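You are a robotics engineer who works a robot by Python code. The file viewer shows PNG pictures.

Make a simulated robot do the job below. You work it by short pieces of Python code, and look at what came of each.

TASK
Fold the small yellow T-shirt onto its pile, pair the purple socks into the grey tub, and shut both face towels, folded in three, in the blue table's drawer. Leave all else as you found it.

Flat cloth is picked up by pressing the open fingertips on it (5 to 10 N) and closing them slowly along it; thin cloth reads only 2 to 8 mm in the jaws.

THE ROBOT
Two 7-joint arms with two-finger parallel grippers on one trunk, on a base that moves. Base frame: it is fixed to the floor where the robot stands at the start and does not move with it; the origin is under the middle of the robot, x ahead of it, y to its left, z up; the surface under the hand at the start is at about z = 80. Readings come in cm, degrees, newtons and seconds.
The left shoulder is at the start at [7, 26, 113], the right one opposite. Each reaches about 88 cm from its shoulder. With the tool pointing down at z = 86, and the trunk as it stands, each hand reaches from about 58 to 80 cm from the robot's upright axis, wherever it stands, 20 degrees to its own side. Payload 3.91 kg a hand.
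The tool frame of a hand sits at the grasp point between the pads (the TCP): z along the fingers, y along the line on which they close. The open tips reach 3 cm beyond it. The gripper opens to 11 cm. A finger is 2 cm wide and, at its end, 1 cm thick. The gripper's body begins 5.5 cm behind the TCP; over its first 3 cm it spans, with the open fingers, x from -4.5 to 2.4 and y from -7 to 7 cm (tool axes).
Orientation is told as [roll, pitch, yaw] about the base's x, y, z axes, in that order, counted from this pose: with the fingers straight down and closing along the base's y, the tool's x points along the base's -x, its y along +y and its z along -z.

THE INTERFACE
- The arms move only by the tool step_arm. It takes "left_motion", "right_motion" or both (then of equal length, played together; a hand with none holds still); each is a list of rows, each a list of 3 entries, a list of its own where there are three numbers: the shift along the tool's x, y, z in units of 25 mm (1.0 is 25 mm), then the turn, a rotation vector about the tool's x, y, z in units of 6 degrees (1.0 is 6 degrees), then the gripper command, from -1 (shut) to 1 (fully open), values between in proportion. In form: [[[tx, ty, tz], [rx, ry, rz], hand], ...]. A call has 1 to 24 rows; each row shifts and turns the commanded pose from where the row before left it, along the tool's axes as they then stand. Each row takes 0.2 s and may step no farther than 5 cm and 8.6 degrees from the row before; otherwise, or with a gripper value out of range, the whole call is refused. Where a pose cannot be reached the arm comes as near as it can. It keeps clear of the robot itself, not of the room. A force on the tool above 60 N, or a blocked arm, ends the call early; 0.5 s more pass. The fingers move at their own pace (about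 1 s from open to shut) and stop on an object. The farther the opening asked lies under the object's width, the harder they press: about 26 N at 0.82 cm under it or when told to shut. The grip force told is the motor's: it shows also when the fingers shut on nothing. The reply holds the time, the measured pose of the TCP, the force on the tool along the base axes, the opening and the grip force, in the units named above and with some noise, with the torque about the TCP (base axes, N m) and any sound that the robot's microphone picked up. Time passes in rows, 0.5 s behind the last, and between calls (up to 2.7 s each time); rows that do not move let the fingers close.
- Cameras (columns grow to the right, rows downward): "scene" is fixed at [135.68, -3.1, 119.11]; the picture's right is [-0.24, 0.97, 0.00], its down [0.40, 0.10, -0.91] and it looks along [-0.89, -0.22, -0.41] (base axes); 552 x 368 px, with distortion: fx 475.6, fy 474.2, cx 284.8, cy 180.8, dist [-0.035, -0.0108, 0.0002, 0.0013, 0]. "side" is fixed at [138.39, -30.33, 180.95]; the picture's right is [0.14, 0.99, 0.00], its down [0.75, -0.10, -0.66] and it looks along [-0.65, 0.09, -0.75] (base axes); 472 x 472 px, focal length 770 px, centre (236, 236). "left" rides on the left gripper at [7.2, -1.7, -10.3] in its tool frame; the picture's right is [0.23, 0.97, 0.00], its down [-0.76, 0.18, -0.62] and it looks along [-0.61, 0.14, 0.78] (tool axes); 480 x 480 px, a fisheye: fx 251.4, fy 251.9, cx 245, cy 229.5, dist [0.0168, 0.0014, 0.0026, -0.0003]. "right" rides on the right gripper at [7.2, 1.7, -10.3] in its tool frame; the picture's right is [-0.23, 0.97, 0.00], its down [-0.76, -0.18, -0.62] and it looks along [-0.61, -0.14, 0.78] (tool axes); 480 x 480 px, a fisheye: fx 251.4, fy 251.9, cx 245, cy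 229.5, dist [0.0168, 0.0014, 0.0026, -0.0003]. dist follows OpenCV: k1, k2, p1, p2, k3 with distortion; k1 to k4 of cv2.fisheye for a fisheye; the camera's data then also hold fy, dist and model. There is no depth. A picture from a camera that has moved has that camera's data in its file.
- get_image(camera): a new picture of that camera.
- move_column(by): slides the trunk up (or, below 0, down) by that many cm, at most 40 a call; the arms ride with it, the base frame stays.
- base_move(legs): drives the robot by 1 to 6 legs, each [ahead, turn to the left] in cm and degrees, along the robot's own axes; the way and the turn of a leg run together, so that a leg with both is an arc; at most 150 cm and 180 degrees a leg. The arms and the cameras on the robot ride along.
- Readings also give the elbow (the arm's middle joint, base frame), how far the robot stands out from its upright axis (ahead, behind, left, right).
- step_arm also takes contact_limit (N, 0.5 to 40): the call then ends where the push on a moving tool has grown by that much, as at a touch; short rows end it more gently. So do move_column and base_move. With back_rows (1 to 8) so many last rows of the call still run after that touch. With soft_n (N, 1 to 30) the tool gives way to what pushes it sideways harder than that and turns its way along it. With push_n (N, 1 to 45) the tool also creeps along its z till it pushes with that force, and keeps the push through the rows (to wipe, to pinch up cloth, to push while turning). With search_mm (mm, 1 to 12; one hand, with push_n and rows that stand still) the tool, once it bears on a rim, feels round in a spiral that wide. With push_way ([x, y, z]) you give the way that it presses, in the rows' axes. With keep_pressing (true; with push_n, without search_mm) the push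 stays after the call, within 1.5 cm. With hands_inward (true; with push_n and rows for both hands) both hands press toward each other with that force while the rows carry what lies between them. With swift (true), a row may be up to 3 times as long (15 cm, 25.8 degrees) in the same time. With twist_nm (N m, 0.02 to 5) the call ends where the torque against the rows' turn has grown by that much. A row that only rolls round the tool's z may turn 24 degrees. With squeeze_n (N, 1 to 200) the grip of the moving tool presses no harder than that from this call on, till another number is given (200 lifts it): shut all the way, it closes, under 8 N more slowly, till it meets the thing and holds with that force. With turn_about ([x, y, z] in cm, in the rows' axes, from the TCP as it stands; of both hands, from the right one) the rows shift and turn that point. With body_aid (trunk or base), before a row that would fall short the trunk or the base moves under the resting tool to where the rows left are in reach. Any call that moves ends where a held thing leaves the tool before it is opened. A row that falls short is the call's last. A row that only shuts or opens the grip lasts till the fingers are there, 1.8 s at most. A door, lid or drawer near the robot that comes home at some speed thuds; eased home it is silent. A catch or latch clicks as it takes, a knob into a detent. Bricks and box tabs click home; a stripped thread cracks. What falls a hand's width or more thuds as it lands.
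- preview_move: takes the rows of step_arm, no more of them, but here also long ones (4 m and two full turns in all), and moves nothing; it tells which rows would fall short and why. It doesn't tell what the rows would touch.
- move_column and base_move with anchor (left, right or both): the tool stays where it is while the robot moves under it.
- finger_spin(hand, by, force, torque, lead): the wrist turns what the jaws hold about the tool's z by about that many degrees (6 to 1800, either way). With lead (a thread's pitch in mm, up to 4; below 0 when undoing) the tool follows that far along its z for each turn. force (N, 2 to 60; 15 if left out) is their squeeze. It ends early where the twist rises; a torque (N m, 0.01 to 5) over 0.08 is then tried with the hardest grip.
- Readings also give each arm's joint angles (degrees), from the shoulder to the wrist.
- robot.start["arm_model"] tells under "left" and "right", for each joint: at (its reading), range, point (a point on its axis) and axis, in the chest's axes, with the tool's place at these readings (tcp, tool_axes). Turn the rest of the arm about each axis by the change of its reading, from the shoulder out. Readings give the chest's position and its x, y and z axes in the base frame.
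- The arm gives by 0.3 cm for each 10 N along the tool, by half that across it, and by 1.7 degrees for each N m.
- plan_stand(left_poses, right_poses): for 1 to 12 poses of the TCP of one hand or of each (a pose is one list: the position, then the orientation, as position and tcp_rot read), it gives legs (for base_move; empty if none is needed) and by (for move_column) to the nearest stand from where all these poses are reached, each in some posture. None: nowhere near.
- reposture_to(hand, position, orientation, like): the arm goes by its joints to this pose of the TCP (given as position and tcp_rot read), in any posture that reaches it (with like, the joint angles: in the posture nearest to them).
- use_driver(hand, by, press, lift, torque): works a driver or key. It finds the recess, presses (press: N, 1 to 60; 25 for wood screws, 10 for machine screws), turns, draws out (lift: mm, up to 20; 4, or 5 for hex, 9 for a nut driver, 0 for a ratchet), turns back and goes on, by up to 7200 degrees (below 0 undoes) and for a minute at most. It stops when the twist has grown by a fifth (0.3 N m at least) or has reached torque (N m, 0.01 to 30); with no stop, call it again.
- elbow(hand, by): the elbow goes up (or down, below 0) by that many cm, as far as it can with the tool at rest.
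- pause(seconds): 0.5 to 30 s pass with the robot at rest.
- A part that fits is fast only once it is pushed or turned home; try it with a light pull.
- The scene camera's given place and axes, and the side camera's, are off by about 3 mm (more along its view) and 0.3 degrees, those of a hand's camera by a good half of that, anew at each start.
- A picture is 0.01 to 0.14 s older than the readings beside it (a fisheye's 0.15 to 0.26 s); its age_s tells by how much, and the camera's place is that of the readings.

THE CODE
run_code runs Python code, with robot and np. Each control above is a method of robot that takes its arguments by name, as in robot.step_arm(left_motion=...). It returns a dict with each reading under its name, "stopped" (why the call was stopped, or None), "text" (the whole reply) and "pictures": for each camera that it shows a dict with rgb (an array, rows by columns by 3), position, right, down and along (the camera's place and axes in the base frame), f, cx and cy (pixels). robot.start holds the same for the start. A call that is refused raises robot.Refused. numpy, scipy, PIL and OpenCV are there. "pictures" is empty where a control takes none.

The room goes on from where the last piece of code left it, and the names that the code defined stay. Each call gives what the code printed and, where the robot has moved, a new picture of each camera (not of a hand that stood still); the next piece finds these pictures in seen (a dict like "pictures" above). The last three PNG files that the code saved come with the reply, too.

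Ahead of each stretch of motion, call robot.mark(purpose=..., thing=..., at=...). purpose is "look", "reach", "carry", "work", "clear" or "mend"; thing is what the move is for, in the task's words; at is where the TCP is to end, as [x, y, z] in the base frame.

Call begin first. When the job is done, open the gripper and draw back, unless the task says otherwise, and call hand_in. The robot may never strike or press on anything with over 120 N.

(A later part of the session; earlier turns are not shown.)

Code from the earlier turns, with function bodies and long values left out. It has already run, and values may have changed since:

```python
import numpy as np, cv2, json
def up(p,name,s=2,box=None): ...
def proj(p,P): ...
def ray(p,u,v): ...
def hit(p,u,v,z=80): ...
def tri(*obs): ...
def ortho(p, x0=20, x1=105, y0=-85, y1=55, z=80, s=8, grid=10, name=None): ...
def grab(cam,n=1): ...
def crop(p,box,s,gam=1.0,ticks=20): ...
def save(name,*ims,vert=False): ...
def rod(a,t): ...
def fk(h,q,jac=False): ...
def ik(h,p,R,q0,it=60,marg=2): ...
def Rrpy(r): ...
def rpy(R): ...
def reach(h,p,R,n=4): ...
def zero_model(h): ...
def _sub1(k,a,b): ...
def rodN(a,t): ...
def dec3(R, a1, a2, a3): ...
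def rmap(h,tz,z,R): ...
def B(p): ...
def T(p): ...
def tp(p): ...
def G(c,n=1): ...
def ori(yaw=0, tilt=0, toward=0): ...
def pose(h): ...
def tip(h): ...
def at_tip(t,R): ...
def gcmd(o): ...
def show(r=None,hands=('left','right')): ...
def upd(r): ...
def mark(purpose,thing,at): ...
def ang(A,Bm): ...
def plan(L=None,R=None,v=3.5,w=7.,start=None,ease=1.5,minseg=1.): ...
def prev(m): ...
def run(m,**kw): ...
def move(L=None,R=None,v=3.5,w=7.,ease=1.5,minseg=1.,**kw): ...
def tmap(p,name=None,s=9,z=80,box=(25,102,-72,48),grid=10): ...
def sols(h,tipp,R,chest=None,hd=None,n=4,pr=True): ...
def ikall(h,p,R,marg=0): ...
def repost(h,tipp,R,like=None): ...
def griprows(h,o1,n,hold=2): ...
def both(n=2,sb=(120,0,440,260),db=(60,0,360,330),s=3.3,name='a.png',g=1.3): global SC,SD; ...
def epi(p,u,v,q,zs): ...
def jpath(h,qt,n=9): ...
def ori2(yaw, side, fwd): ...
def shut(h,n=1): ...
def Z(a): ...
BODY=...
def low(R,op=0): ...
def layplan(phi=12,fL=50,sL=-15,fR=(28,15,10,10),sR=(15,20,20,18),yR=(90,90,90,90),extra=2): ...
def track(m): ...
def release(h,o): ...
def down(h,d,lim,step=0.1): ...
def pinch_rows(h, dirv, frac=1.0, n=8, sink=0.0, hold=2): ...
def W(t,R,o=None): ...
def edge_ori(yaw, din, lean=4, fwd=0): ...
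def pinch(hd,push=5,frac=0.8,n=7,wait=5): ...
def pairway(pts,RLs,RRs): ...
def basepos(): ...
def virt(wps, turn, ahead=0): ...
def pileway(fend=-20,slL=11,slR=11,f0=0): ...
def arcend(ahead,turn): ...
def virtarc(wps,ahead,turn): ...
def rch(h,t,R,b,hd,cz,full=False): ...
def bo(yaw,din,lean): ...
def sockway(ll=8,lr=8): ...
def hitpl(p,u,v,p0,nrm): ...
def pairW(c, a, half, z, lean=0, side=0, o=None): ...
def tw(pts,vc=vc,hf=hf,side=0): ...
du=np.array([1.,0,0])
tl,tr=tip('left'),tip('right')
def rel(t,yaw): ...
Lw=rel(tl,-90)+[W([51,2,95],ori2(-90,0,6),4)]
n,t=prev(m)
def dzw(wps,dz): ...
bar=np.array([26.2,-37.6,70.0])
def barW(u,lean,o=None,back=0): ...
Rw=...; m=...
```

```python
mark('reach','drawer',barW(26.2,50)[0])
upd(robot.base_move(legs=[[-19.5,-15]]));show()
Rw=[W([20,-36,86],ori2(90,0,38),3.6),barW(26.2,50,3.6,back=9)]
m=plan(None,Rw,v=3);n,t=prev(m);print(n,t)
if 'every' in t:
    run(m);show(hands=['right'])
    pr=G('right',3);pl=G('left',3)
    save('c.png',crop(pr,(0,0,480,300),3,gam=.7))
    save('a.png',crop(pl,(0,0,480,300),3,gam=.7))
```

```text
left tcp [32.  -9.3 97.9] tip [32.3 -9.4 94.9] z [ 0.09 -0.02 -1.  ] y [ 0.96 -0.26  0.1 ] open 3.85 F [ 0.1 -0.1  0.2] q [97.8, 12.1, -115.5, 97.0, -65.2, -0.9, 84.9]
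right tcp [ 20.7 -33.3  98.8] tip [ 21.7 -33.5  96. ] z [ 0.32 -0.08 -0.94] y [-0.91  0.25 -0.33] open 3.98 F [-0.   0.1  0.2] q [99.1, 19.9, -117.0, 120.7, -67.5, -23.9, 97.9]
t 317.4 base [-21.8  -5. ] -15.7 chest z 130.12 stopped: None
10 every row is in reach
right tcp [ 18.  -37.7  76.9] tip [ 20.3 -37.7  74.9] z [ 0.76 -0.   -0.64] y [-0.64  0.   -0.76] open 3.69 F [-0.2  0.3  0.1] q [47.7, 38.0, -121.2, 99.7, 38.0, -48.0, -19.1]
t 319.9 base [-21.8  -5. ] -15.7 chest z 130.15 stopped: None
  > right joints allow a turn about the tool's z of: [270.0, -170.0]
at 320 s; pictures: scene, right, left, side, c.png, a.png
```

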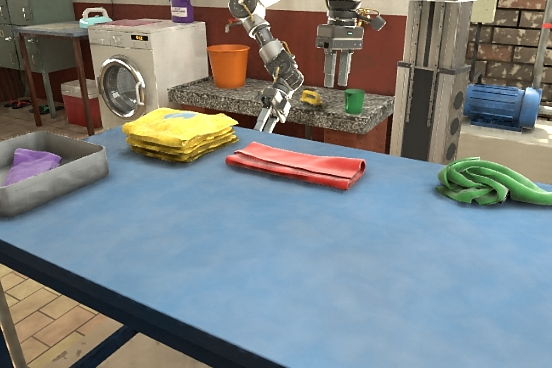

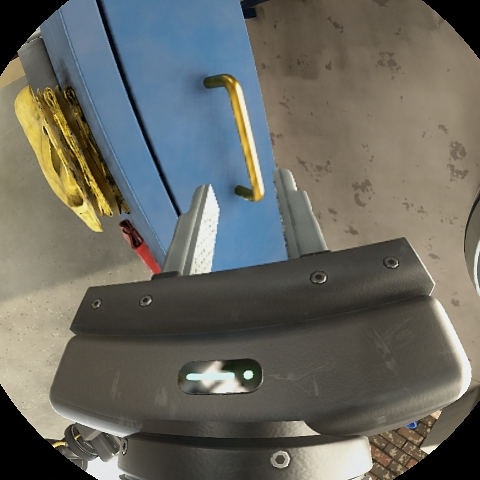

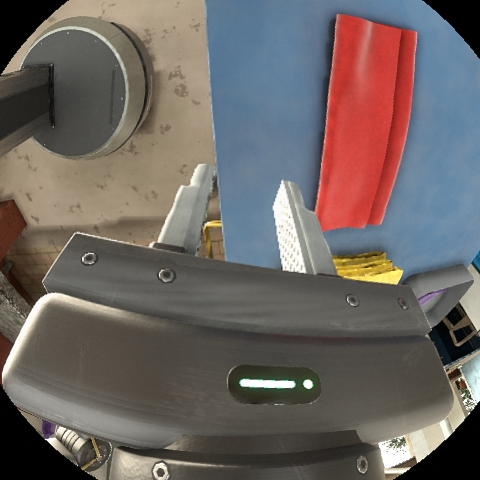

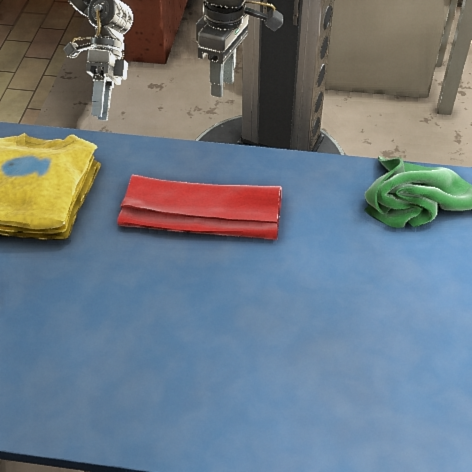

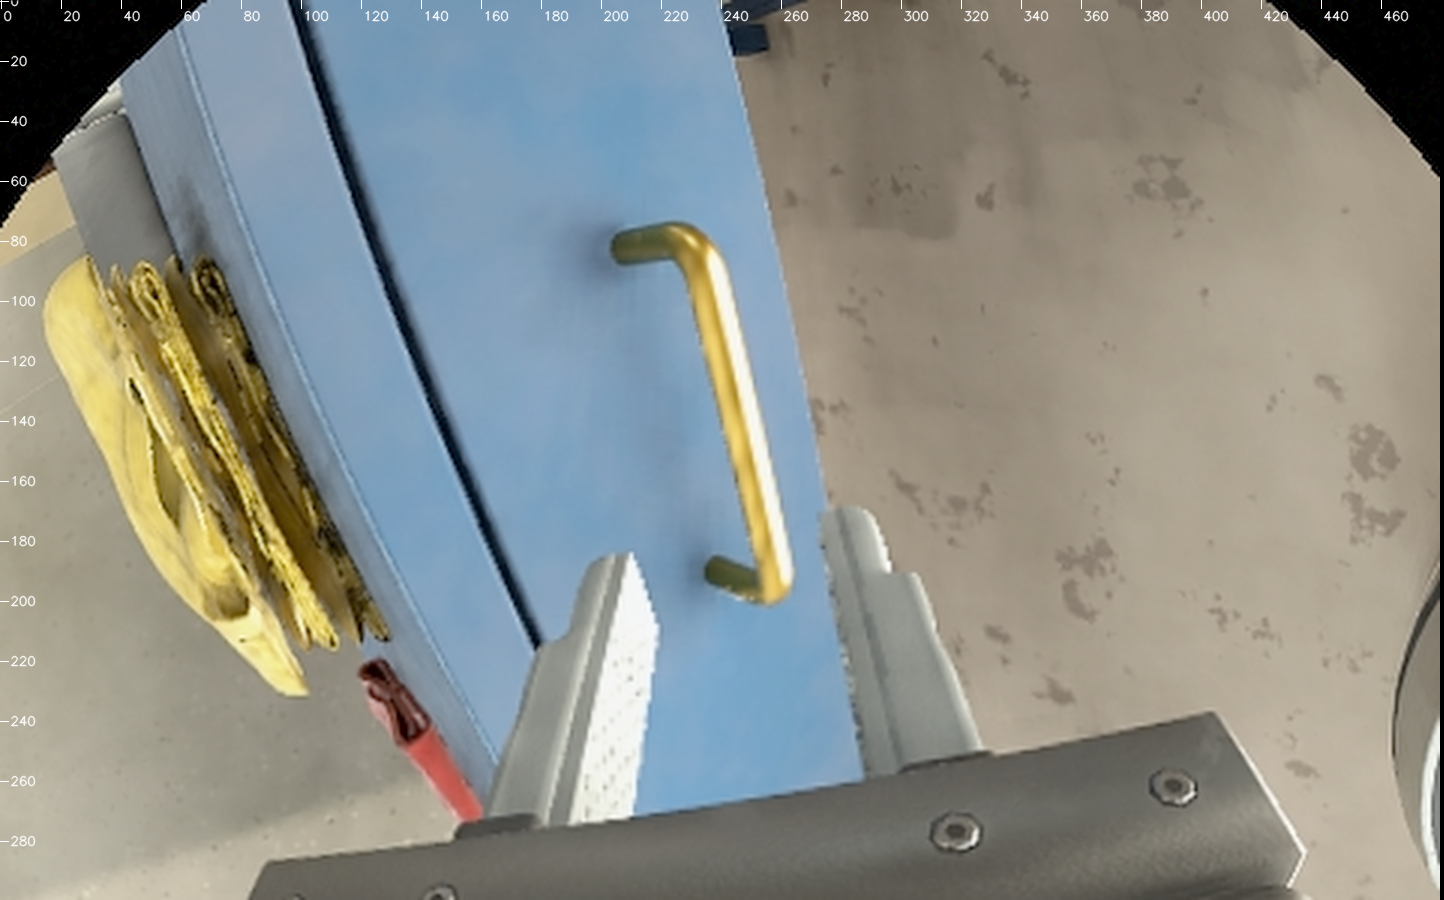

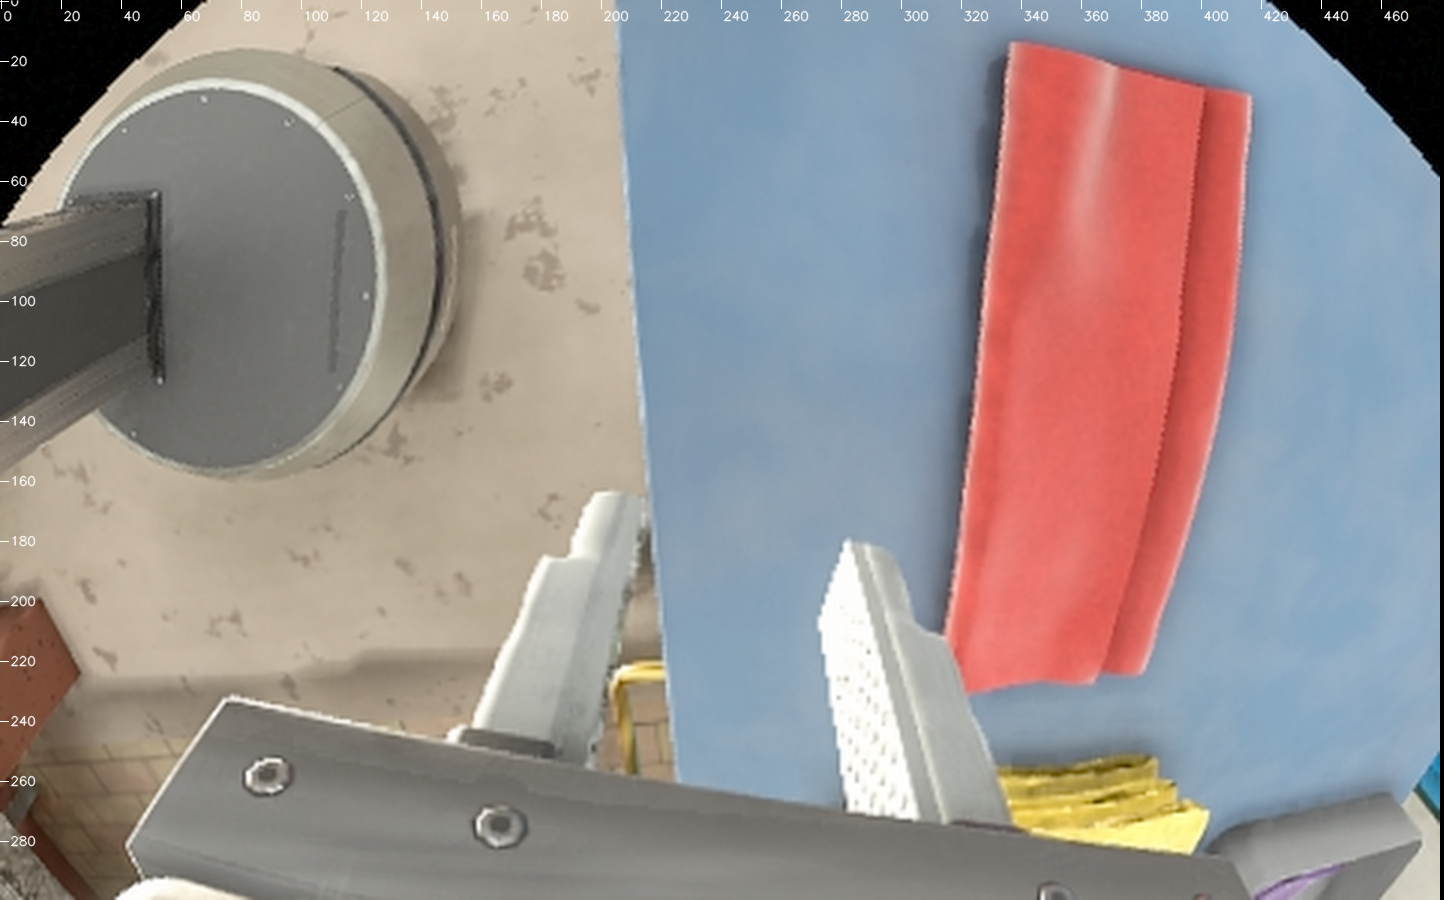

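```python
print('left corner',tri((pr,257,196),(pl,206,226)))
ex=np.array([1.,0,0])
for nm,uv in dict(b1=(237,95),b2=(256,180),b3=(246,135)).items():print(nm,[hitpl(pr,*uv,[u,0,0],ex).round(1) for u in(26,26.5,27)])
for nm,uv in dict(postR=(206,82),postL=(237,190),bot1=(241,10),bot2=(270,150),bot3=(286,255),gap1=(100,5),gap2=(176,210),top1=(60,10),top2=(150,235)).items():print(nm,[hitpl(pr,*uv,[u,0,0],ex).round(1) for u in(30,30.5,31)])
print([hit(pl,208,240,z).round(1) for z in(69,70,71)])
```

```text
left corner (array([ 26.43, -32.09,  69.78]), array([0.18, 0.18]))
b1 [array([ 26. , -42.2,  69.7]), array([ 26.5, -42.1,  69.3]), array([ 27., -42.,  69.])]
b2 [array([ 26. , -34.2,  69.9]), array([ 26.5, -33.9,  69.6]), array([ 27. , -33.6,  69.2])]
b3 [array([ 26. , -38.6,  69.8]), array([ 26.5, -38.4,  69.5]), array([ 27. , -38.3,  69.1])]
postR [array([ 30. , -43.7,  69.8]), array([ 30.5, -43.7,  69.5]), array([ 31. , -43.6,  69.2])]
postL [array([ 30. , -31.9,  69.8]), array([ 30.5, -31.6,  69.5]), array([ 31. , -31.2,  69.2])]
bot1 [array([ 30. , -50.2,  63.6]), array([ 30.5, -50.3,  63.1]), array([ 31. , -50.4,  62.7])]
bot2 [array([ 30. , -34.2,  64. ]), array([ 30.5, -33.9,  63.6]), array([ 31. , -33.7,  63.2])]
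bot3 [array([ 30. , -17.4,  64.7]), array([ 30.5, -16.8,  64.2]), array([ 31. , -16.1,  63.8])]
gap1 [array([ 30. , -53. ,  76.7]), array([ 30.5, -53.2,  76.5]), array([ 31. , -53.4,  76.4])]
gap2 [array([ 30. , -33.7,  76.9]), array([ 30.5, -33.4,  76.8]), array([ 31. , -33.1,  76.7])]
top1 [array([ 30. , -53.7,  79.7]), array([ 30.5, -53.9,  79.6]), array([ 31. , -54.1,  79.5])]
top2 [array([ 30. , -32.9,  80.3]), array([ 30.5, -32.6,  80.2]), array([ 31. , -32.3,  80.2])]
[array([ 26.1, -36.3,  69. ]), array([ 26.3, -35.4,  70. ]), array([ 26.4, -34.5,  71. ])]
at 320 s; pictures: none, as the robot has not moved
```

```python
bar=np.array([26.2,-37.8,69.7])
move(R=[barW(26.2,50,3.6)],v=2)
shut('right');show(hands=['right'])
mark('work','drawer',barW(6,35)[0])
m=plan(None,[barW(16,44),barW(6.2,36)],v=1.0,ease=1.5);print(prev(m))
run(m,contact_limit=30,soft_n=6);show(hands=['right'])
pr=G('right',3);pl=G('left',3);sd=G('side',3);sc=G('scene',3)
save('c.png',crop(pr,(0,0,480,300),1.8,gam=.7),crop(pl,(0,0,480,300),1.8,gam=.7))
save('a.png',crop(sd,(0,0,300,180),4))
```

```text
right tcp [ 25.  -37.7  70.6] tip [ 27.2 -37.7  68.7] z [ 0.76  0.   -0.65] y [-0.65  0.   -0.76] open 1.17 F [-1.9  0.6 -0.1] q [46.2, 28.3, -116.3, 76.3, 24.2, -37.4, -5.1]
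t 322.3 base [-21.8  -5. ] -15.7 chest z 130.1 stopped: None
  > left_mean force: [-0.08, -0.07, 0.45]
  > right_mean force: [-0.59, 0.32, -0.23]
  > right joints allow a turn about the tool's z of: [280.0, -190.0]
(22, 'every row is in reach')
right tcp [  6.3 -37.5  71. ] tip [  8.1 -37.5  68.6] z [ 0.62 -0.01 -0.79] y [-0.79  0.   -0.62] open 1.17 F [13.6  3.6  1.9] q [37.4, 41.6, -121.9, 102.7, 38.9, -49.6, -22.3]
t 330.7 base [-21.8  -5. ] -15.7 chest z 130.11 stopped: None
  > right joints allow a turn about the tool's z of: [270.0, -160.0]
at 331 s; pictures: scene, right, side, c.png, a.png
```

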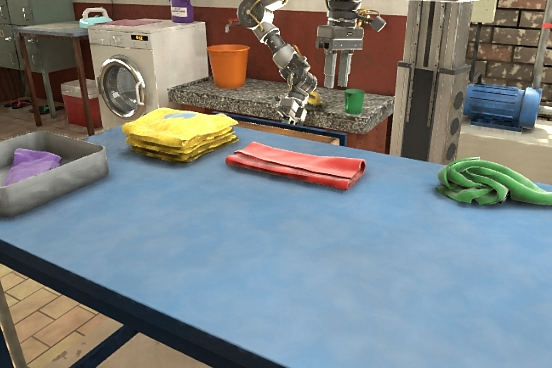

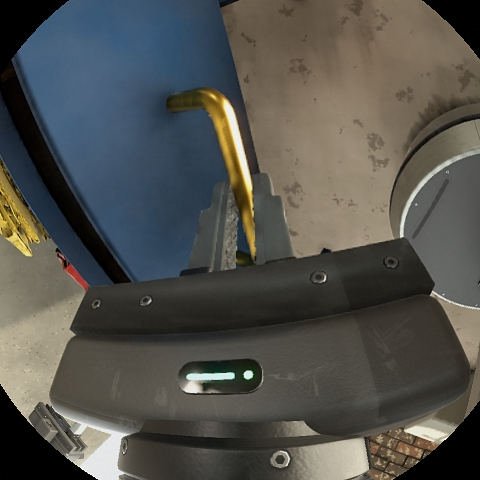

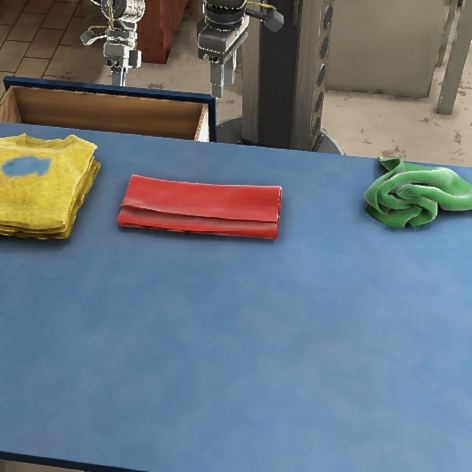

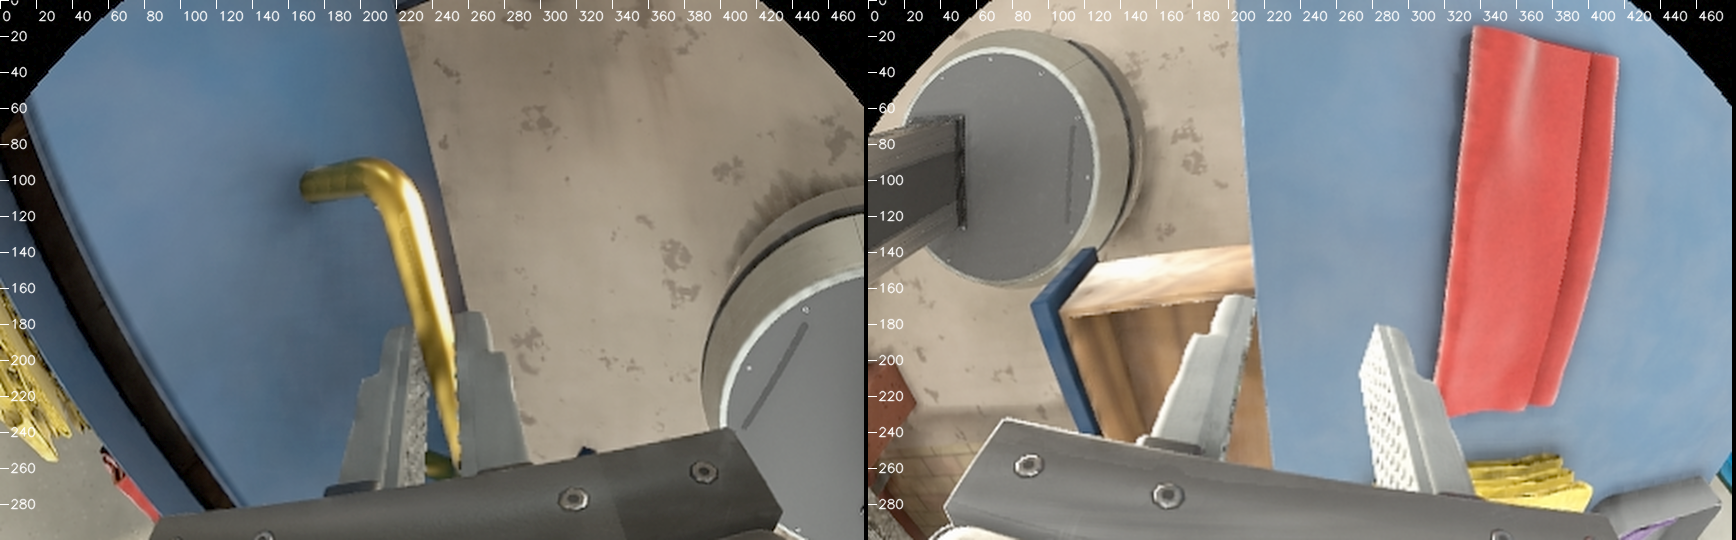

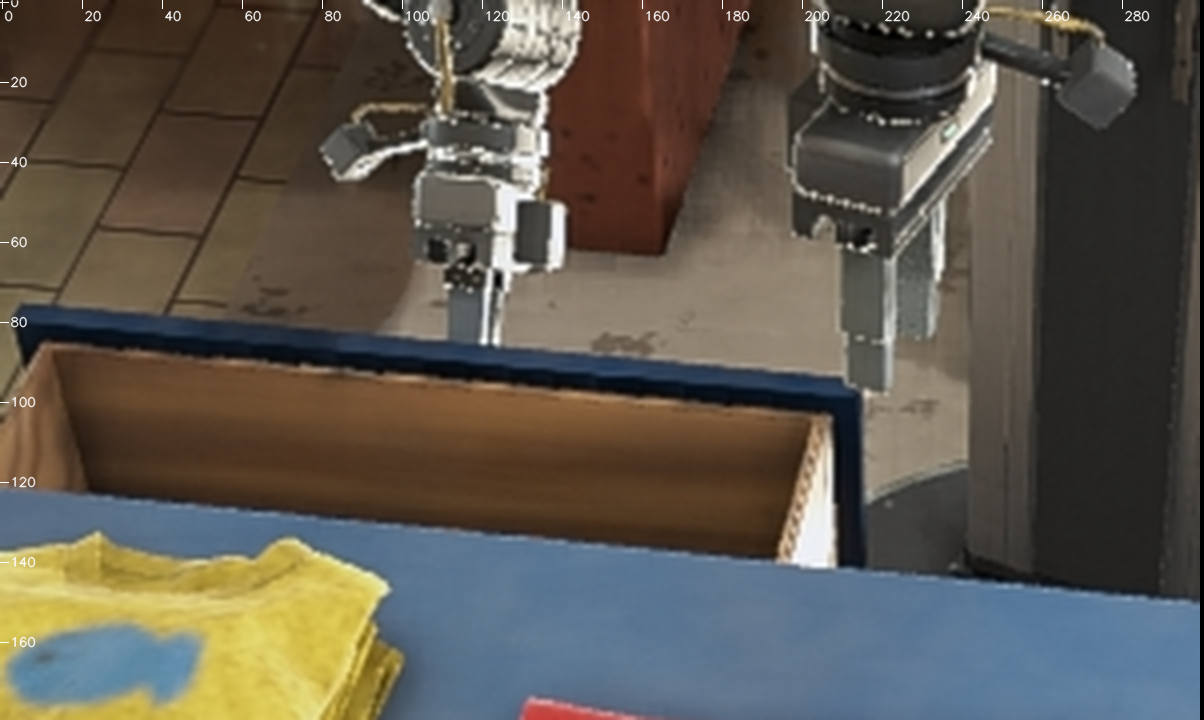

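```python
print('front top-left inner',tri((sd,214.5,97),(pl,98,170)))
print('box top-left',tri((sd,205,103),(pl,107,175)))
for nm,uv in dict(boxL=(202,103),boxR=(14,87),frR=(4,80),frL=(214,97)).items():print(nm,hitpl(sd,*uv,[12.7,0,0],ex).round(1))
save('b.png',crop(pl,(80,120,230,260),7,gam=.8))
m=plan(None,[barW(-3.5,28)],v=1.0,ease=1.5);print(prev(m))
run(m,contact_limit=14,soft_n=6);show(hands=['right'])
pr=G('right',3);pl=G('left',3);sd=G('side',3)
save('a.png',crop(sd,(0,0,300,180),4),crop(pl,(50,120,230,260),4,gam=.8))
```

```text
front top-left inner (array([ 13.16, -14.27,  77.04]), array([0.08, 0.08]))
box top-left (array([ 13.17, -16.26,  75.12]), array([0.05, 0.05]))
boxL [ 12.7 -17.   74.7]
boxR [ 12.7 -59.   74.7]
frR [ 12.7 -60.9  76.4]
frL [ 12.7 -14.4  76.6]
(13, 'every row is in reach')
right tcp [ -4.3 -37.4  71.3] tip [ -3.  -37.4  68.6] z [ 0.46 -0.01 -0.89] y [-0.89  0.01 -0.46] open 1.17 F [13.8  4.7  0.1] q [31.3, 47.5, -124.1, 112.6, 41.5, -54.1, -28.0]
t 335.4 base [-21.8  -5. ] -15.7 chest z 130.11 stopped: None
  > right joints allow a turn about the tool's z of: [220.0, -150.0]
at 335 s; pictures: scene, right, side, b.png, a.png
```

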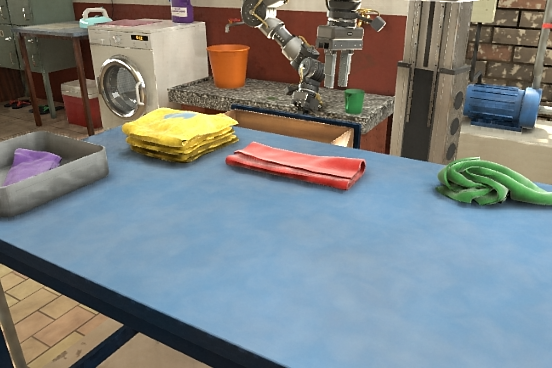

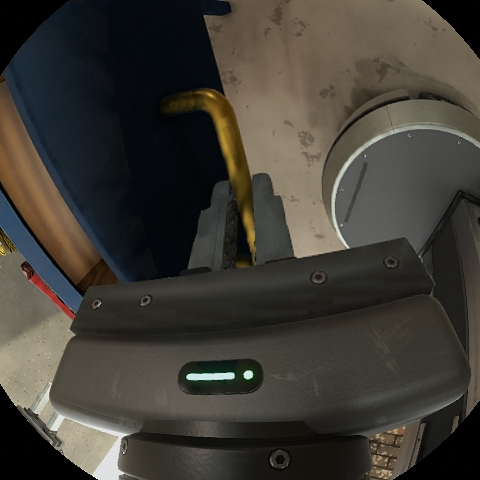

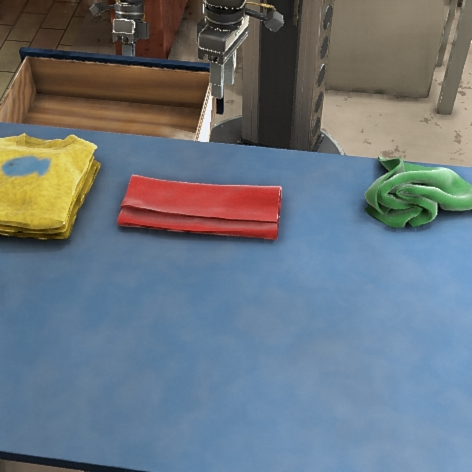

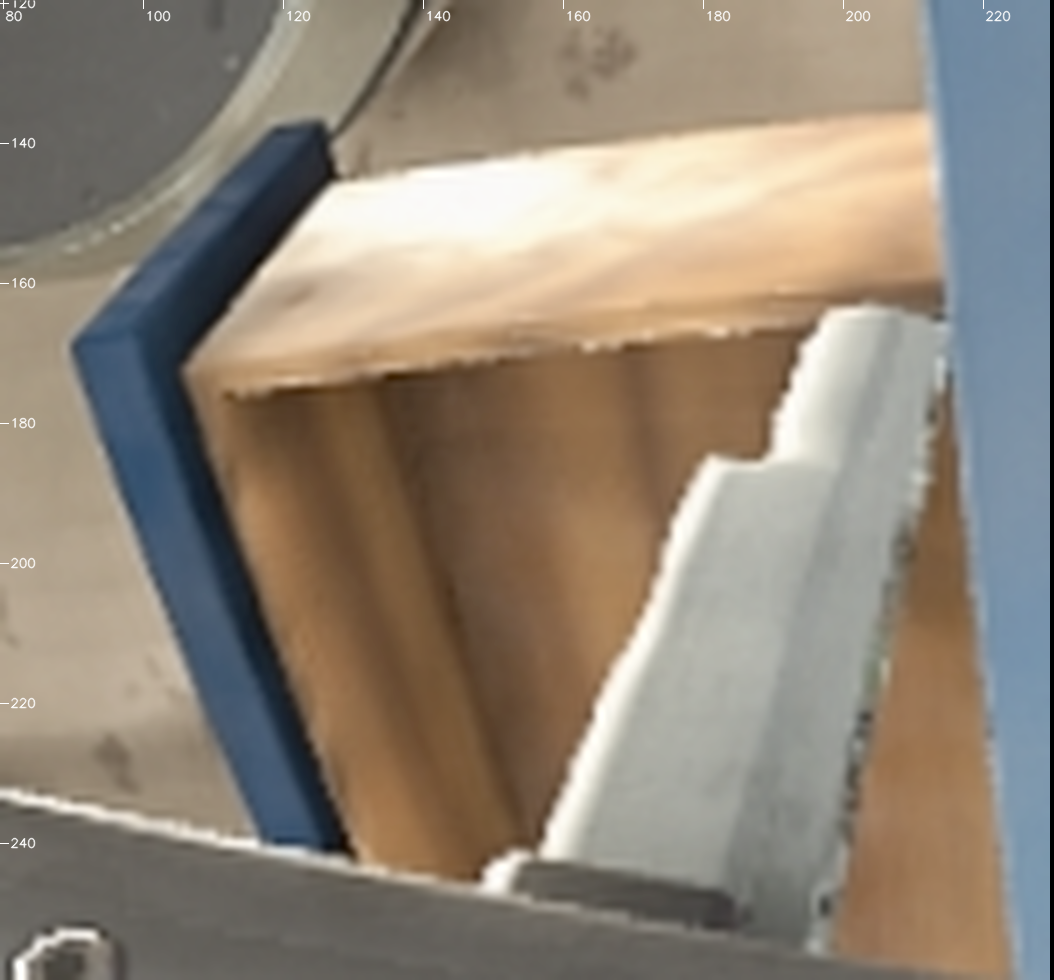

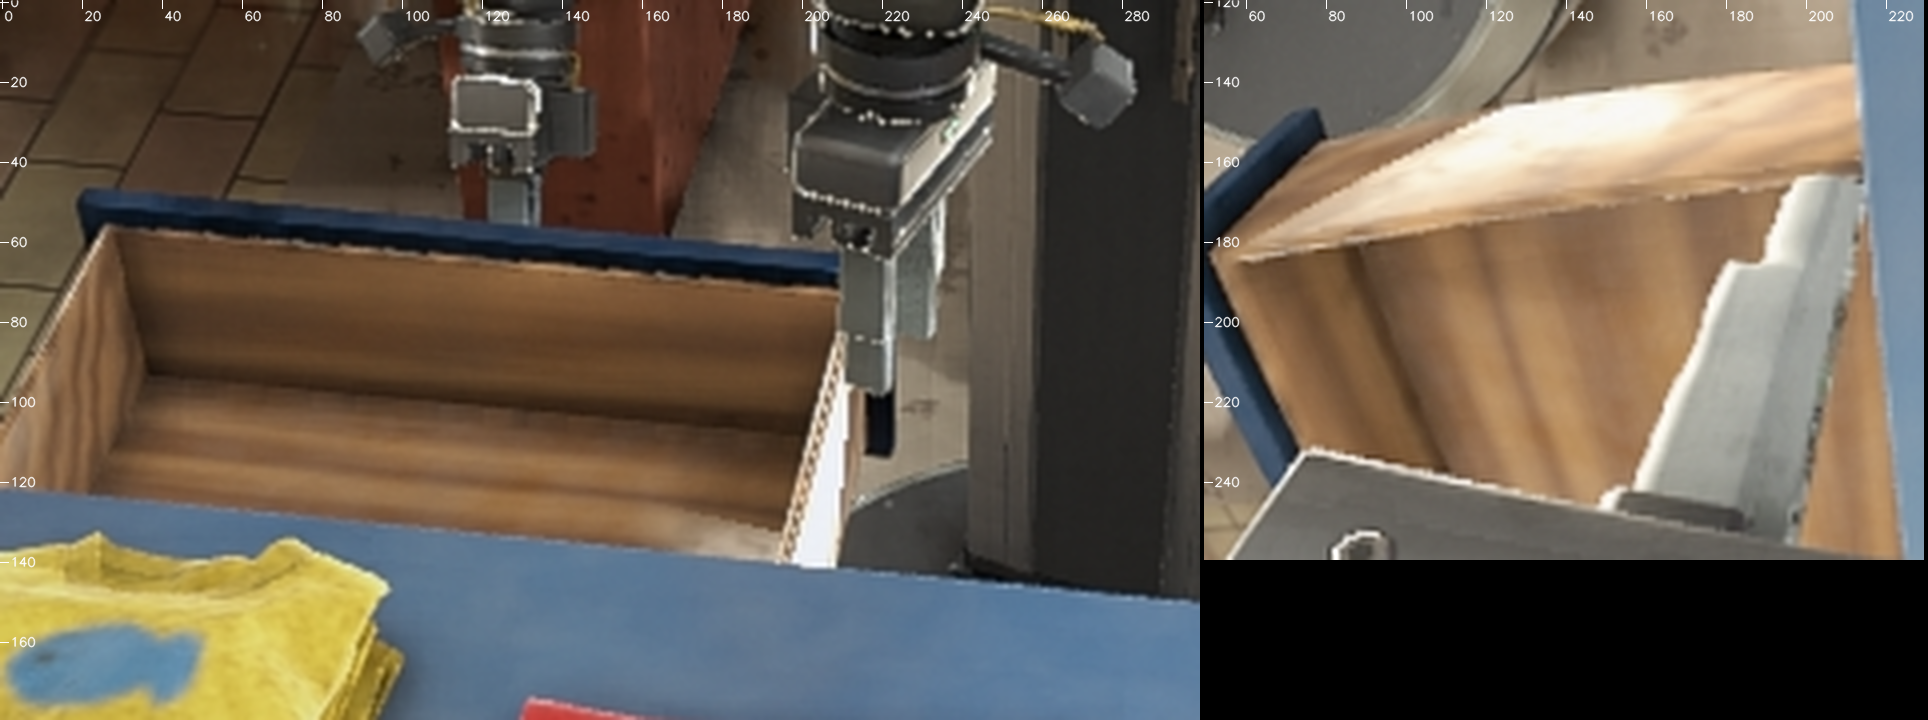

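```python
print('inner top left',hit(pl,59,184.5,74.8).round(1),'inner top right',hit(sd,27,58,74.8).round(1))
uf=hit(pl,59,184.5,74.8)[0]
print('floor R',hitpl(sd,36,93,[uf,0,0],ex).round(1),'floor L',hitpl(sd,198,108,[uf,0,0],ex).round(1),'floor pl',hitpl(pl,100,205,[uf,0,0],ex).round(1))
print('left wall inner',[hit(pl,*uv,74.8).round(1) for uv in((100,177),(180,166.5))],'right wall',[hit(sd,*uv,74.8).round(1) for uv in((14,80),(1,102))])
print(BODY)
```

```text
inner top left [  3.5 -16.5  74.8] inner top right [  2.2 -59.4  74.8]
floor R [  3.5 -58.7  65.8] floor L [  3.5 -19.8  65.5] floor pl [  3.5 -27.3  65. ]
left wall inner [array([ 11.7, -16.5,  74.8]), array([ 24.6, -16.6,  74.8])] right wall [array([ 10.5, -59.7,  74.8]), array([ 18.2, -60.1,  74.8])]
[[ -4.5  -7.   -8.5]
 [ -4.5  -7.  -11.5]
 [ -4.5   7.   -8.5]
 [ -4.5   7.  -11.5]
 [  2.4  -7.   -8.5]
 [  2.4  -7.  -11.5]
 [  2.4   7.   -8.5]
 [  2.4   7.  -11.5]
 [  5.   -4.  -12. ]
 [  5.   -4.  -16. ]
 [  5.    4.  -12. ]
 [  5.    4.  -16. ]
 [  9.5  -4.  -12. ]
 [  9.5  -4.  -16. ]
 [  9.5   4.  -12. ]
 [  9.5   4.  -16. ]]
at 335 s; pictures: none, as the robot has not moved
```

```python
t0=tip('right');R0=pose('right')[1]
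relR=[W(t0+[-0.3,0,0.1],R0,3.4),W(t0-R0[:,2]*5+[-0.5,0,0],R0,3.6),W([-3,-36,86],ori2(90,0,20),4.6),W([25,-26,93],ori2(90,0,12),5),W([43.5,-19.8,87.5],ori2(90,0,8),5)]
tl=tip('left');RLc=pose('left')[1]
relL=[W(tl,RLc),W(tl+[0.3,0.2,0],RLc),W(tl+[3,2,-0.5],RLc),W([40,-3.5,92],ori2(-90,0,7),5),W([43.5,-1.5,87.5],ori2(-90,0,8),5)]
def drw(pts,vc,hf=9.15):
    P=[pairW((u,vc if v is None else v),0,hf,z,l) for u,v,z,l in pts];return [p[0] for p in P],[p[1] for p in P]
pk=drw([(46.5,-10.65,80.3,8),(48,-10.65,86,10),(47,-12,92,10),(30,-28,92,10),(26.5,None,84,12),(26.5,None,74.5,15),(19.5,None,67.5,25)],-34.5)
for dz in(0,-6,-10):
    m=plan(dzw(relL+pk[0],dz),dzw(relR+pk[1],dz),v=4.5);print(dz,prev(m))
    m=plan(dzw(relL+pk[0][:3],dz),dzw(relR+pk[1][:3],dz),v=4.5);print('  pick only',prev(m))
```

```text
0 (40, "left hand would fall short: row 20 (row 20: the arm would meet the robot's body; short by 3.8 cm and 3.0 degrees; another posture of the arm reaches the last pose; with body_aid the robot looks for a place from which the rows are in reach)\nright hand would fall short: row 3, 4, 5, 6, 7, 8, 9, 10, 11, 12, 13 (row 3: joint 4 at its end (1 is at the shoulder); short by 1.0 cm and 0.0 degrees; another posture of the arm reaches the last pose; with body_aid the robot looks for a place from which the rows are in reach)")
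  pick only (25, 'right hand would fall short: row 3, 4, 5, 6, 7, 8, 9, 10, 11, 12, 13 (row 3: joint 4 at its end (1 is at the shoulder); short by 1.8 cm and 1.0 degrees; another posture of the arm reaches the last pose; with body_aid the robot looks for a place from which the rows are in reach)')
-6 (40, 'right hand would fall short: row 3, 4, 5, 6, 7, 8, 9, 10, 11, 12, 13, 15, 16, 17 (row 3: joint 4, 5 at its end (1 is at the shoulder); short by 7.3 cm and 3.0 degrees; another posture of the arm reaches the last pose; with body_aid the robot looks for a place from which the rows are in reach)')
  pick only (25, 'right hand would fall short: row 3, 4, 5, 6, 7, 8, 9, 10, 11, 12, 13 (row 3: joint 4 at its end (1 is at the shoulder); short by 6.8 cm and 3.0 degrees; another posture of the arm reaches the last pose; with body_aid the robot looks for a place from which the rows are in reach)')
-10 (41, 'left hand would fall short: row 17, 18 (row 17: the arm would meet the other arm; short by 2.5 cm and 0.0 degrees; another posture of the arm reaches the last pose; with body_aid the robot looks for a place from which the rows are in reach)\nright hand would fall short: row 3, 4, 5, 6, 7, 8, 9, 10, 11, 12, 13, 15, 16, 17, 18, 21 (row 3: joint 4, 5 at its end (1 is at the shoulder); short by 6.7 cm and 3.0 degrees; another posture of the arm reaches the last pose; with body_aid the robot looks for a place from which the rows are in reach)')
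  pick only (27, 'right hand would fall short: row 3, 4, 5, 6, 7, 8, 9, 10, 11, 12, 13, 14 (row 3: joint 4, 5 at its end (1 is at the shoulder); short by 6.7 cm and 3.0 degrees; another posture of the arm reaches the last pose; with body_aid the robot looks for a place from which the rows are in reach)')
at 335 s; pictures: scene, side
```

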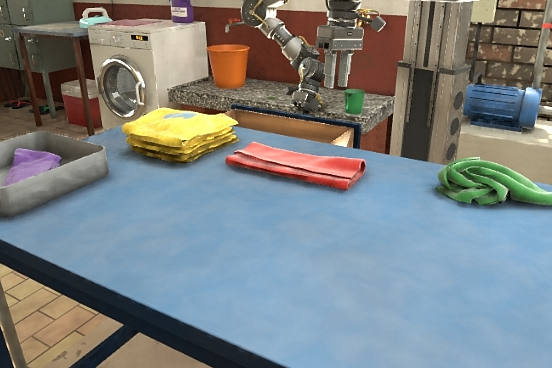

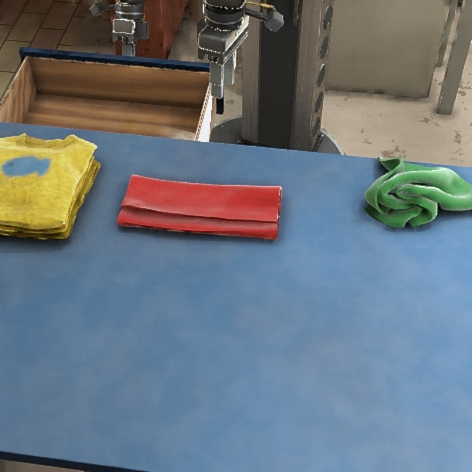

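```python
opts={'a':[W([-5,-37.4,73],ori2(90,0,20),3.6),W([-3,-37.4,79.5],ori2(90,0,3),4.6),W([12,-34,83],ori2(90,0,0),5),W([28,-27,86],ori2(90,0,5),5),W([43.5,-19.8,87.5],ori2(90,0,8),5)],
'b':[W([-5,-37.4,73],ori2(90,0,20),3.6),W([-3,-37.4,79.5],ori2(90,0,-10),4.6),W([12,-34,83],ori2(90,0,-10),5),W([28,-27,86],ori2(90,0,0),5),W([43.5,-19.8,87.5],ori2(90,0,8),5)],
'c':[W([-5,-37.4,73],ori2(90,0,20),3.6),W([-3,-39,79.5],ori2(90,10,0),4.6),W([12,-40,83],ori2(90,15,0),5),W([26,-29,86],ori2(90,10,5),5),W([43.5,-19.8,87.5],ori2(90,0,8),5)]}
for k,o in opts.items():
    for n in(2,3,4,5):print(k,n,prev(plan(None,relR[:1]+o[:n],v=4.5))[1][:150])
    print(k,'down',prev(plan(None,relR[:1]+o+pk[1][:3],v=4.5))[1][:200])
sols('right',[46.5,-19.8,80.3],ori2(90,0,8));sols('right',[12,-34,83],ori2(90,0,0))
pass
```

```text
a 2 every row is in reach
a 3 every row is in reach
a 4 every row is in reach
a 5 right hand would fall short: row 19 (row 19: joint 2, 3 at its end (1 is at the shoulder); short by 1.1 cm and 0.0 degrees; another posture of the arm
a down right hand would fall short: row 10, 11, 12, 13 (row 10: joint 2, 3 at its end (1 is at the shoulder); short by 3.7 cm and 0.0 degrees; another posture of the arm reaches the last pose; with body_aid 
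b 2 every row is in reach
b 3 every row is in reach
b 4 every row is in reach
b 5 right hand would fall short: row 21 (row 21: joint 2, 3 at its end (1 is at the shoulder); short by 1.2 cm and 0.0 degrees; another posture of the arm
b down right hand would fall short: row 11, 12, 13, 14 (row 11: joint 2, 3 at its end (1 is at the shoulder); short by 4.0 cm and 1.0 degrees; another posture of the arm reaches the last pose; with body_aid 
c 2 every row is in reach
c 3 every row is in reach
c 4 every row is in reach
c 5 right hand would fall short: row 21 (row 21: joint 2, 3 at its end (1 is at the shoulder); short by 0.9 cm and 1.0 degrees; another posture of the arm
c down right hand would fall short: row 10, 11, 12, 13 (row 10: joint 2, 3 at its end (1 is at the shoulder); short by 0.5 cm and 0.0 degrees; another posture of the arm reaches the last pose; with body_aid 
right [46.5, -19.8, 80.3] [-8.  0. 90.] n 0
right [12, -34, 83] [ 0.  0. 90.] n 8
    [  85   22 -125  114  -57  -18   71] mg 21 elbow [  9. -53. 125.]
at 335 s; pictures: scene, side
```

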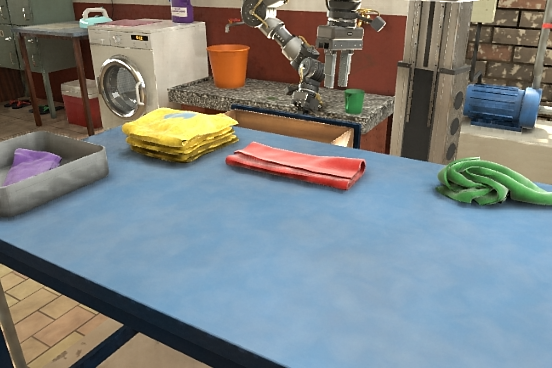

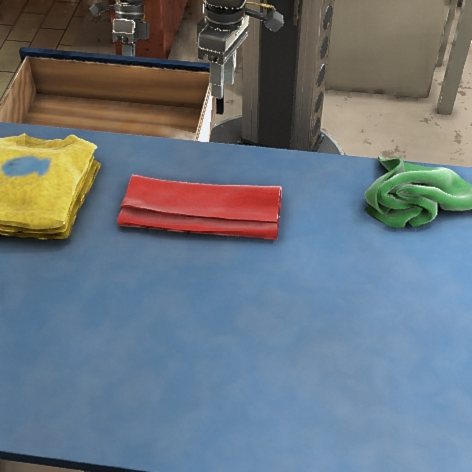

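```python
pre=drw([(42,-10.65,92,8)],0);pk=drw([(44.6,-10.65,84,8),(46.5,-10.65,80.3,8),(48,-10.65,86,10),(47,-12,92,10)],0)
for ah,turn in((5,10),(5,13),(7,10),(7,13),(8,6)):
    m=plan([W(tl,RLc)]*3+virtarc([W([38,-2,94],ori2(-90,0,8))]+pre[0]+pk[0],ah,turn),relR[:1]+opts['a'][:2]+[W([14,-35,86],ori2(90,0,0))]+virtarc(pre[1]+pk[1],ah,turn),v=4.5)
    b=arcend(ah,turn);print(ah,turn,b.round(1),prev(m)[1][:250])
    for hd in(-25,-32):print('    place',hd,[(rch('left',[u,-27,z],ori2(-90,0,l),b,hd,130),rch('right',[u,-45.3,z],ori2(90,0,l),b,hd,130)) for u,z,l in((26.5,92,10),(26.5,74.5,15),(19.5,67.5,25))])
```

```text
5 10 [-16.9  -5.9   0. ] every row is in reach
    place -25 [(14, 27), (18, 38), (19, 58)]
    place -32 [(19, 25), (21, 37), (25, 50)]
5 13 [-16.9  -5.7   0. ] every row is in reach
    place -25 [(13, 27), (18, 38), (19, 58)]
    place -32 [(19, 25), (21, 37), (24, 50)]
7 10 [-14.9  -6.2   0. ] every row is in reach
    place -25 [(13, 25), (19, 37), (19, 55)]
    place -32 [(18, 25), (19, 37), (24, 52)]
7 13 [-14.9  -6.1   0. ] every row is in reach
    place -25 [(13, 24), (18, 37), (18, 55)]
    place -32 [(18, 26), (19, 37), (24, 52)]
8 6 [-14.   -6.7   0. ] every row is in reach
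    place -25 [(13, 26), (19, 38), (19, 54)]
    place -32 [(18, 27), (18, 36), (25, 53)]
at 335 s; pictures: scene, side
```

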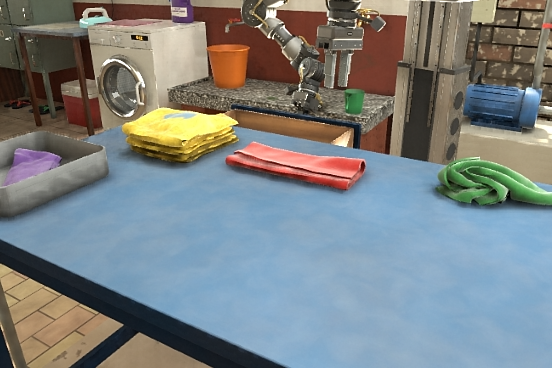

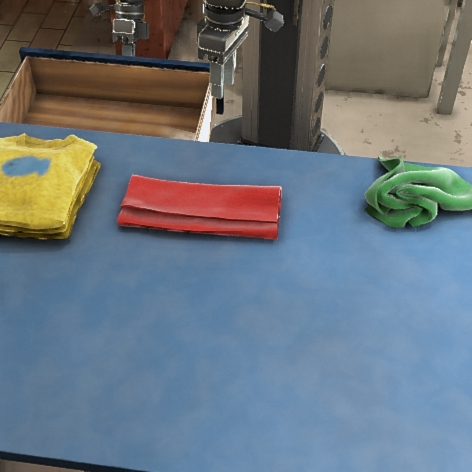

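```python
ah,turn=6,8
mark('clear','drawer',opts['a'][1][0])
run(plan(None,[W(t0+[-0.2,0,0.05],R0,2.2),W(t0+[-0.4,0,0.1],R0,3.4)],v=1,minseg=1.5,ease=.5))
mark('reach','red face towel',[44.2,-19.8,84])
pv=drw([(41.5,-10.65,90,8)],0);tl=tip('left')
Lv=virtarc(pv[0],ah,turn)[0];Rv=virtarc(pv[1],ah,turn)[0]
L0=pose('left')
Lw=[(L0[0]+(Lv[0]-L0[0])*f,RLc if f<.5 else Lv[1],4.2) for f in(.1,.25,.6,1)]
Rw=[opts['a'][0],W([-3,-37.4,79.5],ori2(90,0,3),3.8),W([14,-35,86],ori2(90,0,0),4.2),(Rv[0],Rv[1],4.2)]
m=plan(Lw,Rw,v=3.5);n,t=prev(m);print(n,t)
if 'every' in t:
    run(m);upd(robot.base_move(legs=[[ah,turn]]))
    Lw,Rw=drw([(44.3,-10.65,85,8)],0);m=plan(Lw,Rw,v=2.5);n,t=prev(m);print(n,t)
    if 'every' in t:run(m)
    show()
    sd=G('side',3);pl=G('left',3);pr=G('right',3)
    save('b.png',tmap(pl,s=20,z=81.2,box=(32,62,-32,10),grid=2),tmap(pr,s=20,z=81.2,box=(32,62,-32,10),grid=2))
```

```text
17 every row is in reach
4 every row is in reach
left tcp [43.6 -1.4 88.2] tip [44.  -1.4 85.2] z [ 0.14 -0.   -0.99] y [ 0.99 -0.    0.14] open 4.16 F [ 0.3 -0.2  0.4] q [86.6, 10.7, -119.8, 77.2, -57.6, -4.6, 76.3]
right tcp [ 43.6 -19.7  88.3] tip [ 44.  -19.7  85.3] z [ 0.14  0.   -0.99] y [-0.99 -0.   -0.14] open 4.29 F [-0.5 -0.1  0.1] q [82.8, -1.4, -114.7, 59.0, -60.3, -0.7, 55.3]
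t 344.5 base [-16.4  -6.6] -8.3 chest z 130.09 stopped: None
  > left joints allow a turn about the tool's z of: [260.0, -110.0]
  > right joints allow a turn about the tool's z of: [150.0, -250.0]
at 345 s; pictures: scene, right, left, side, b.png
```

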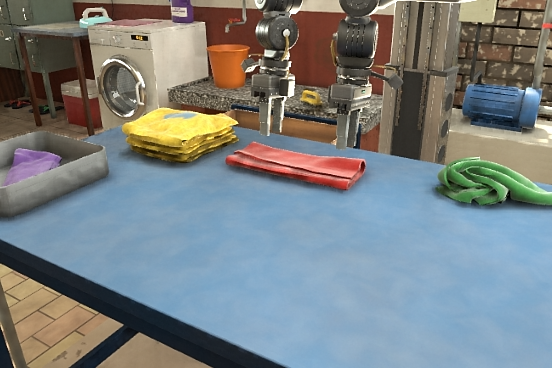

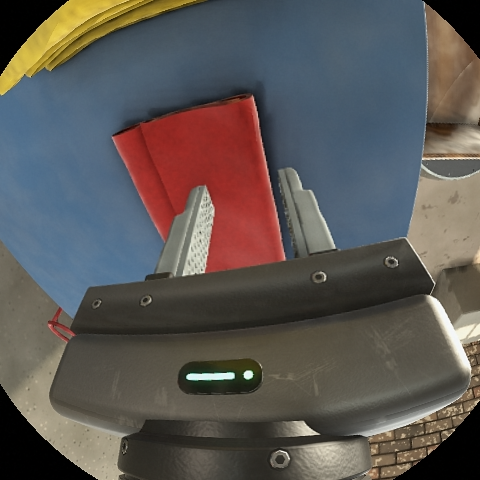

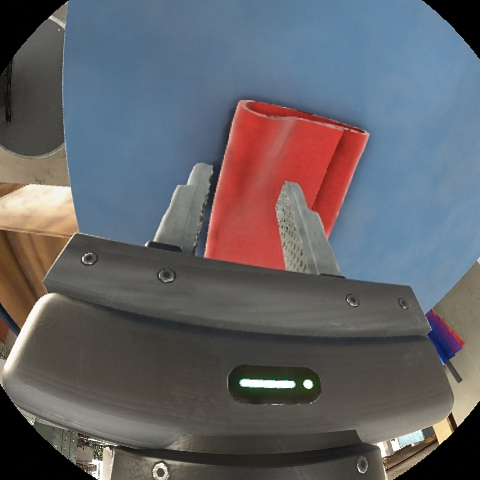

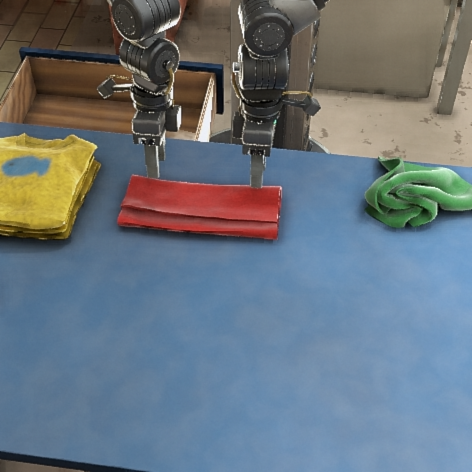

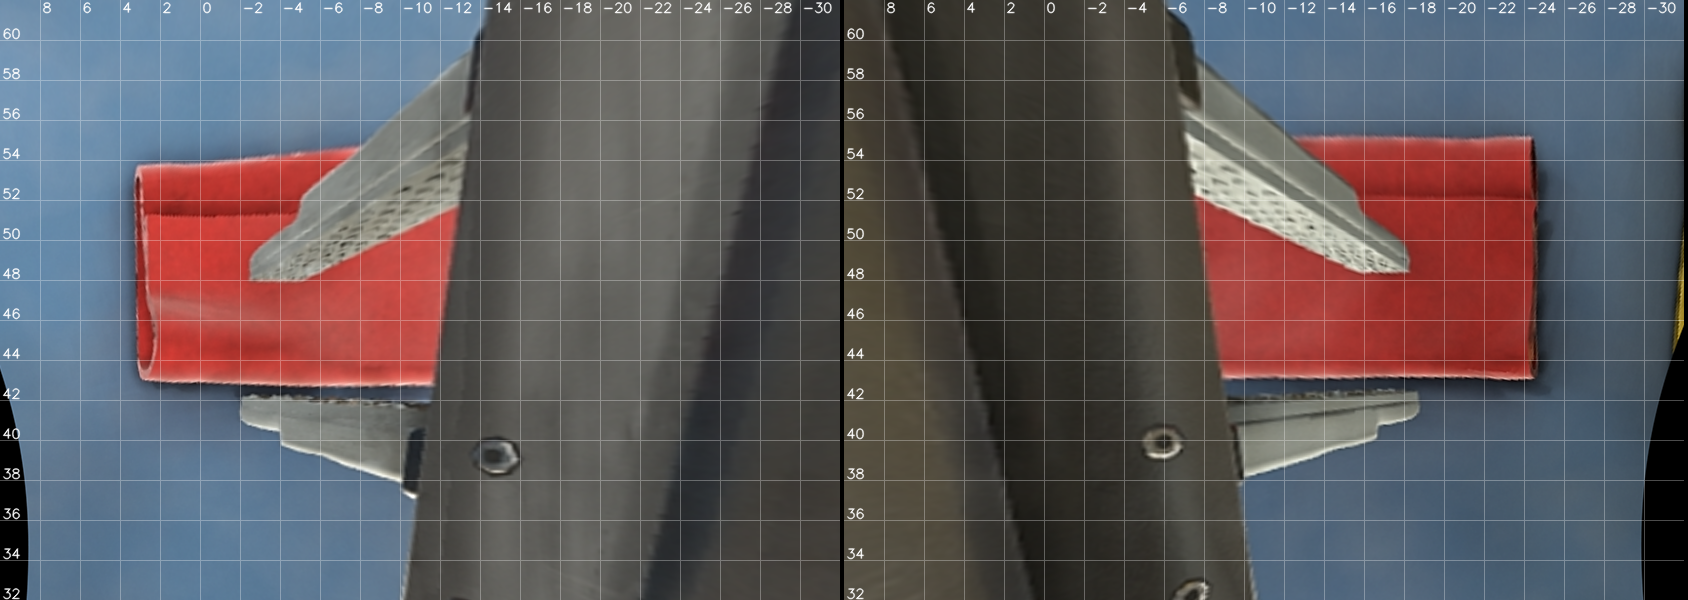

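```python
move(L=[W([44.3,-1.5,81.7],ori2(-90,0,8),4.2)],R=[W([44.6,-19.8,81.7],ori2(90,0,8),4.2)],v=2)
pinch({'left':du,'right':du},push=6,frac=0.8,wait=4,n=7)
pl=G('left',2);pr=G('right',2);sc=G('scene',3)
save('c.png',crop(pl,(120,60,400,300),3),crop(pr,(90,60,370,300),3))
save('a.png',crop(sc,(200,80,400,220),5))
```

```text
left tcp [45.3 -1.6 83.8] tip [45.8 -1.6 80.9] z [ 0.15 -0.   -0.99] y [0.99 0.   0.15] open 0.91 F [-1.5 -1.6  5.4] q [81.2, 8.0, -121.2, 66.1, -53.7, -3.3, 70.2]
right tcp [ 45.7 -19.7  83.8] tip [ 46.1 -19.7  80.8] z [ 0.14 -0.   -0.99] y [-0.99 -0.   -0.14] open 0.99 F [-2.7  1.3  6.1] q [76.7, -8.6, -119.5, 39.0, -56.6, 6.0, 46.5]
t 349.2 base [-16.4  -6.6] -8.3 chest z 130.09 stopped: None
  > left joints allow a turn about the tool's z of: [260.0, -310.0]
  > right joints allow a turn about the tool's z of: [260.0, -240.0]
at 349 s; pictures: scene, right, left, side, c.png, a.png
```

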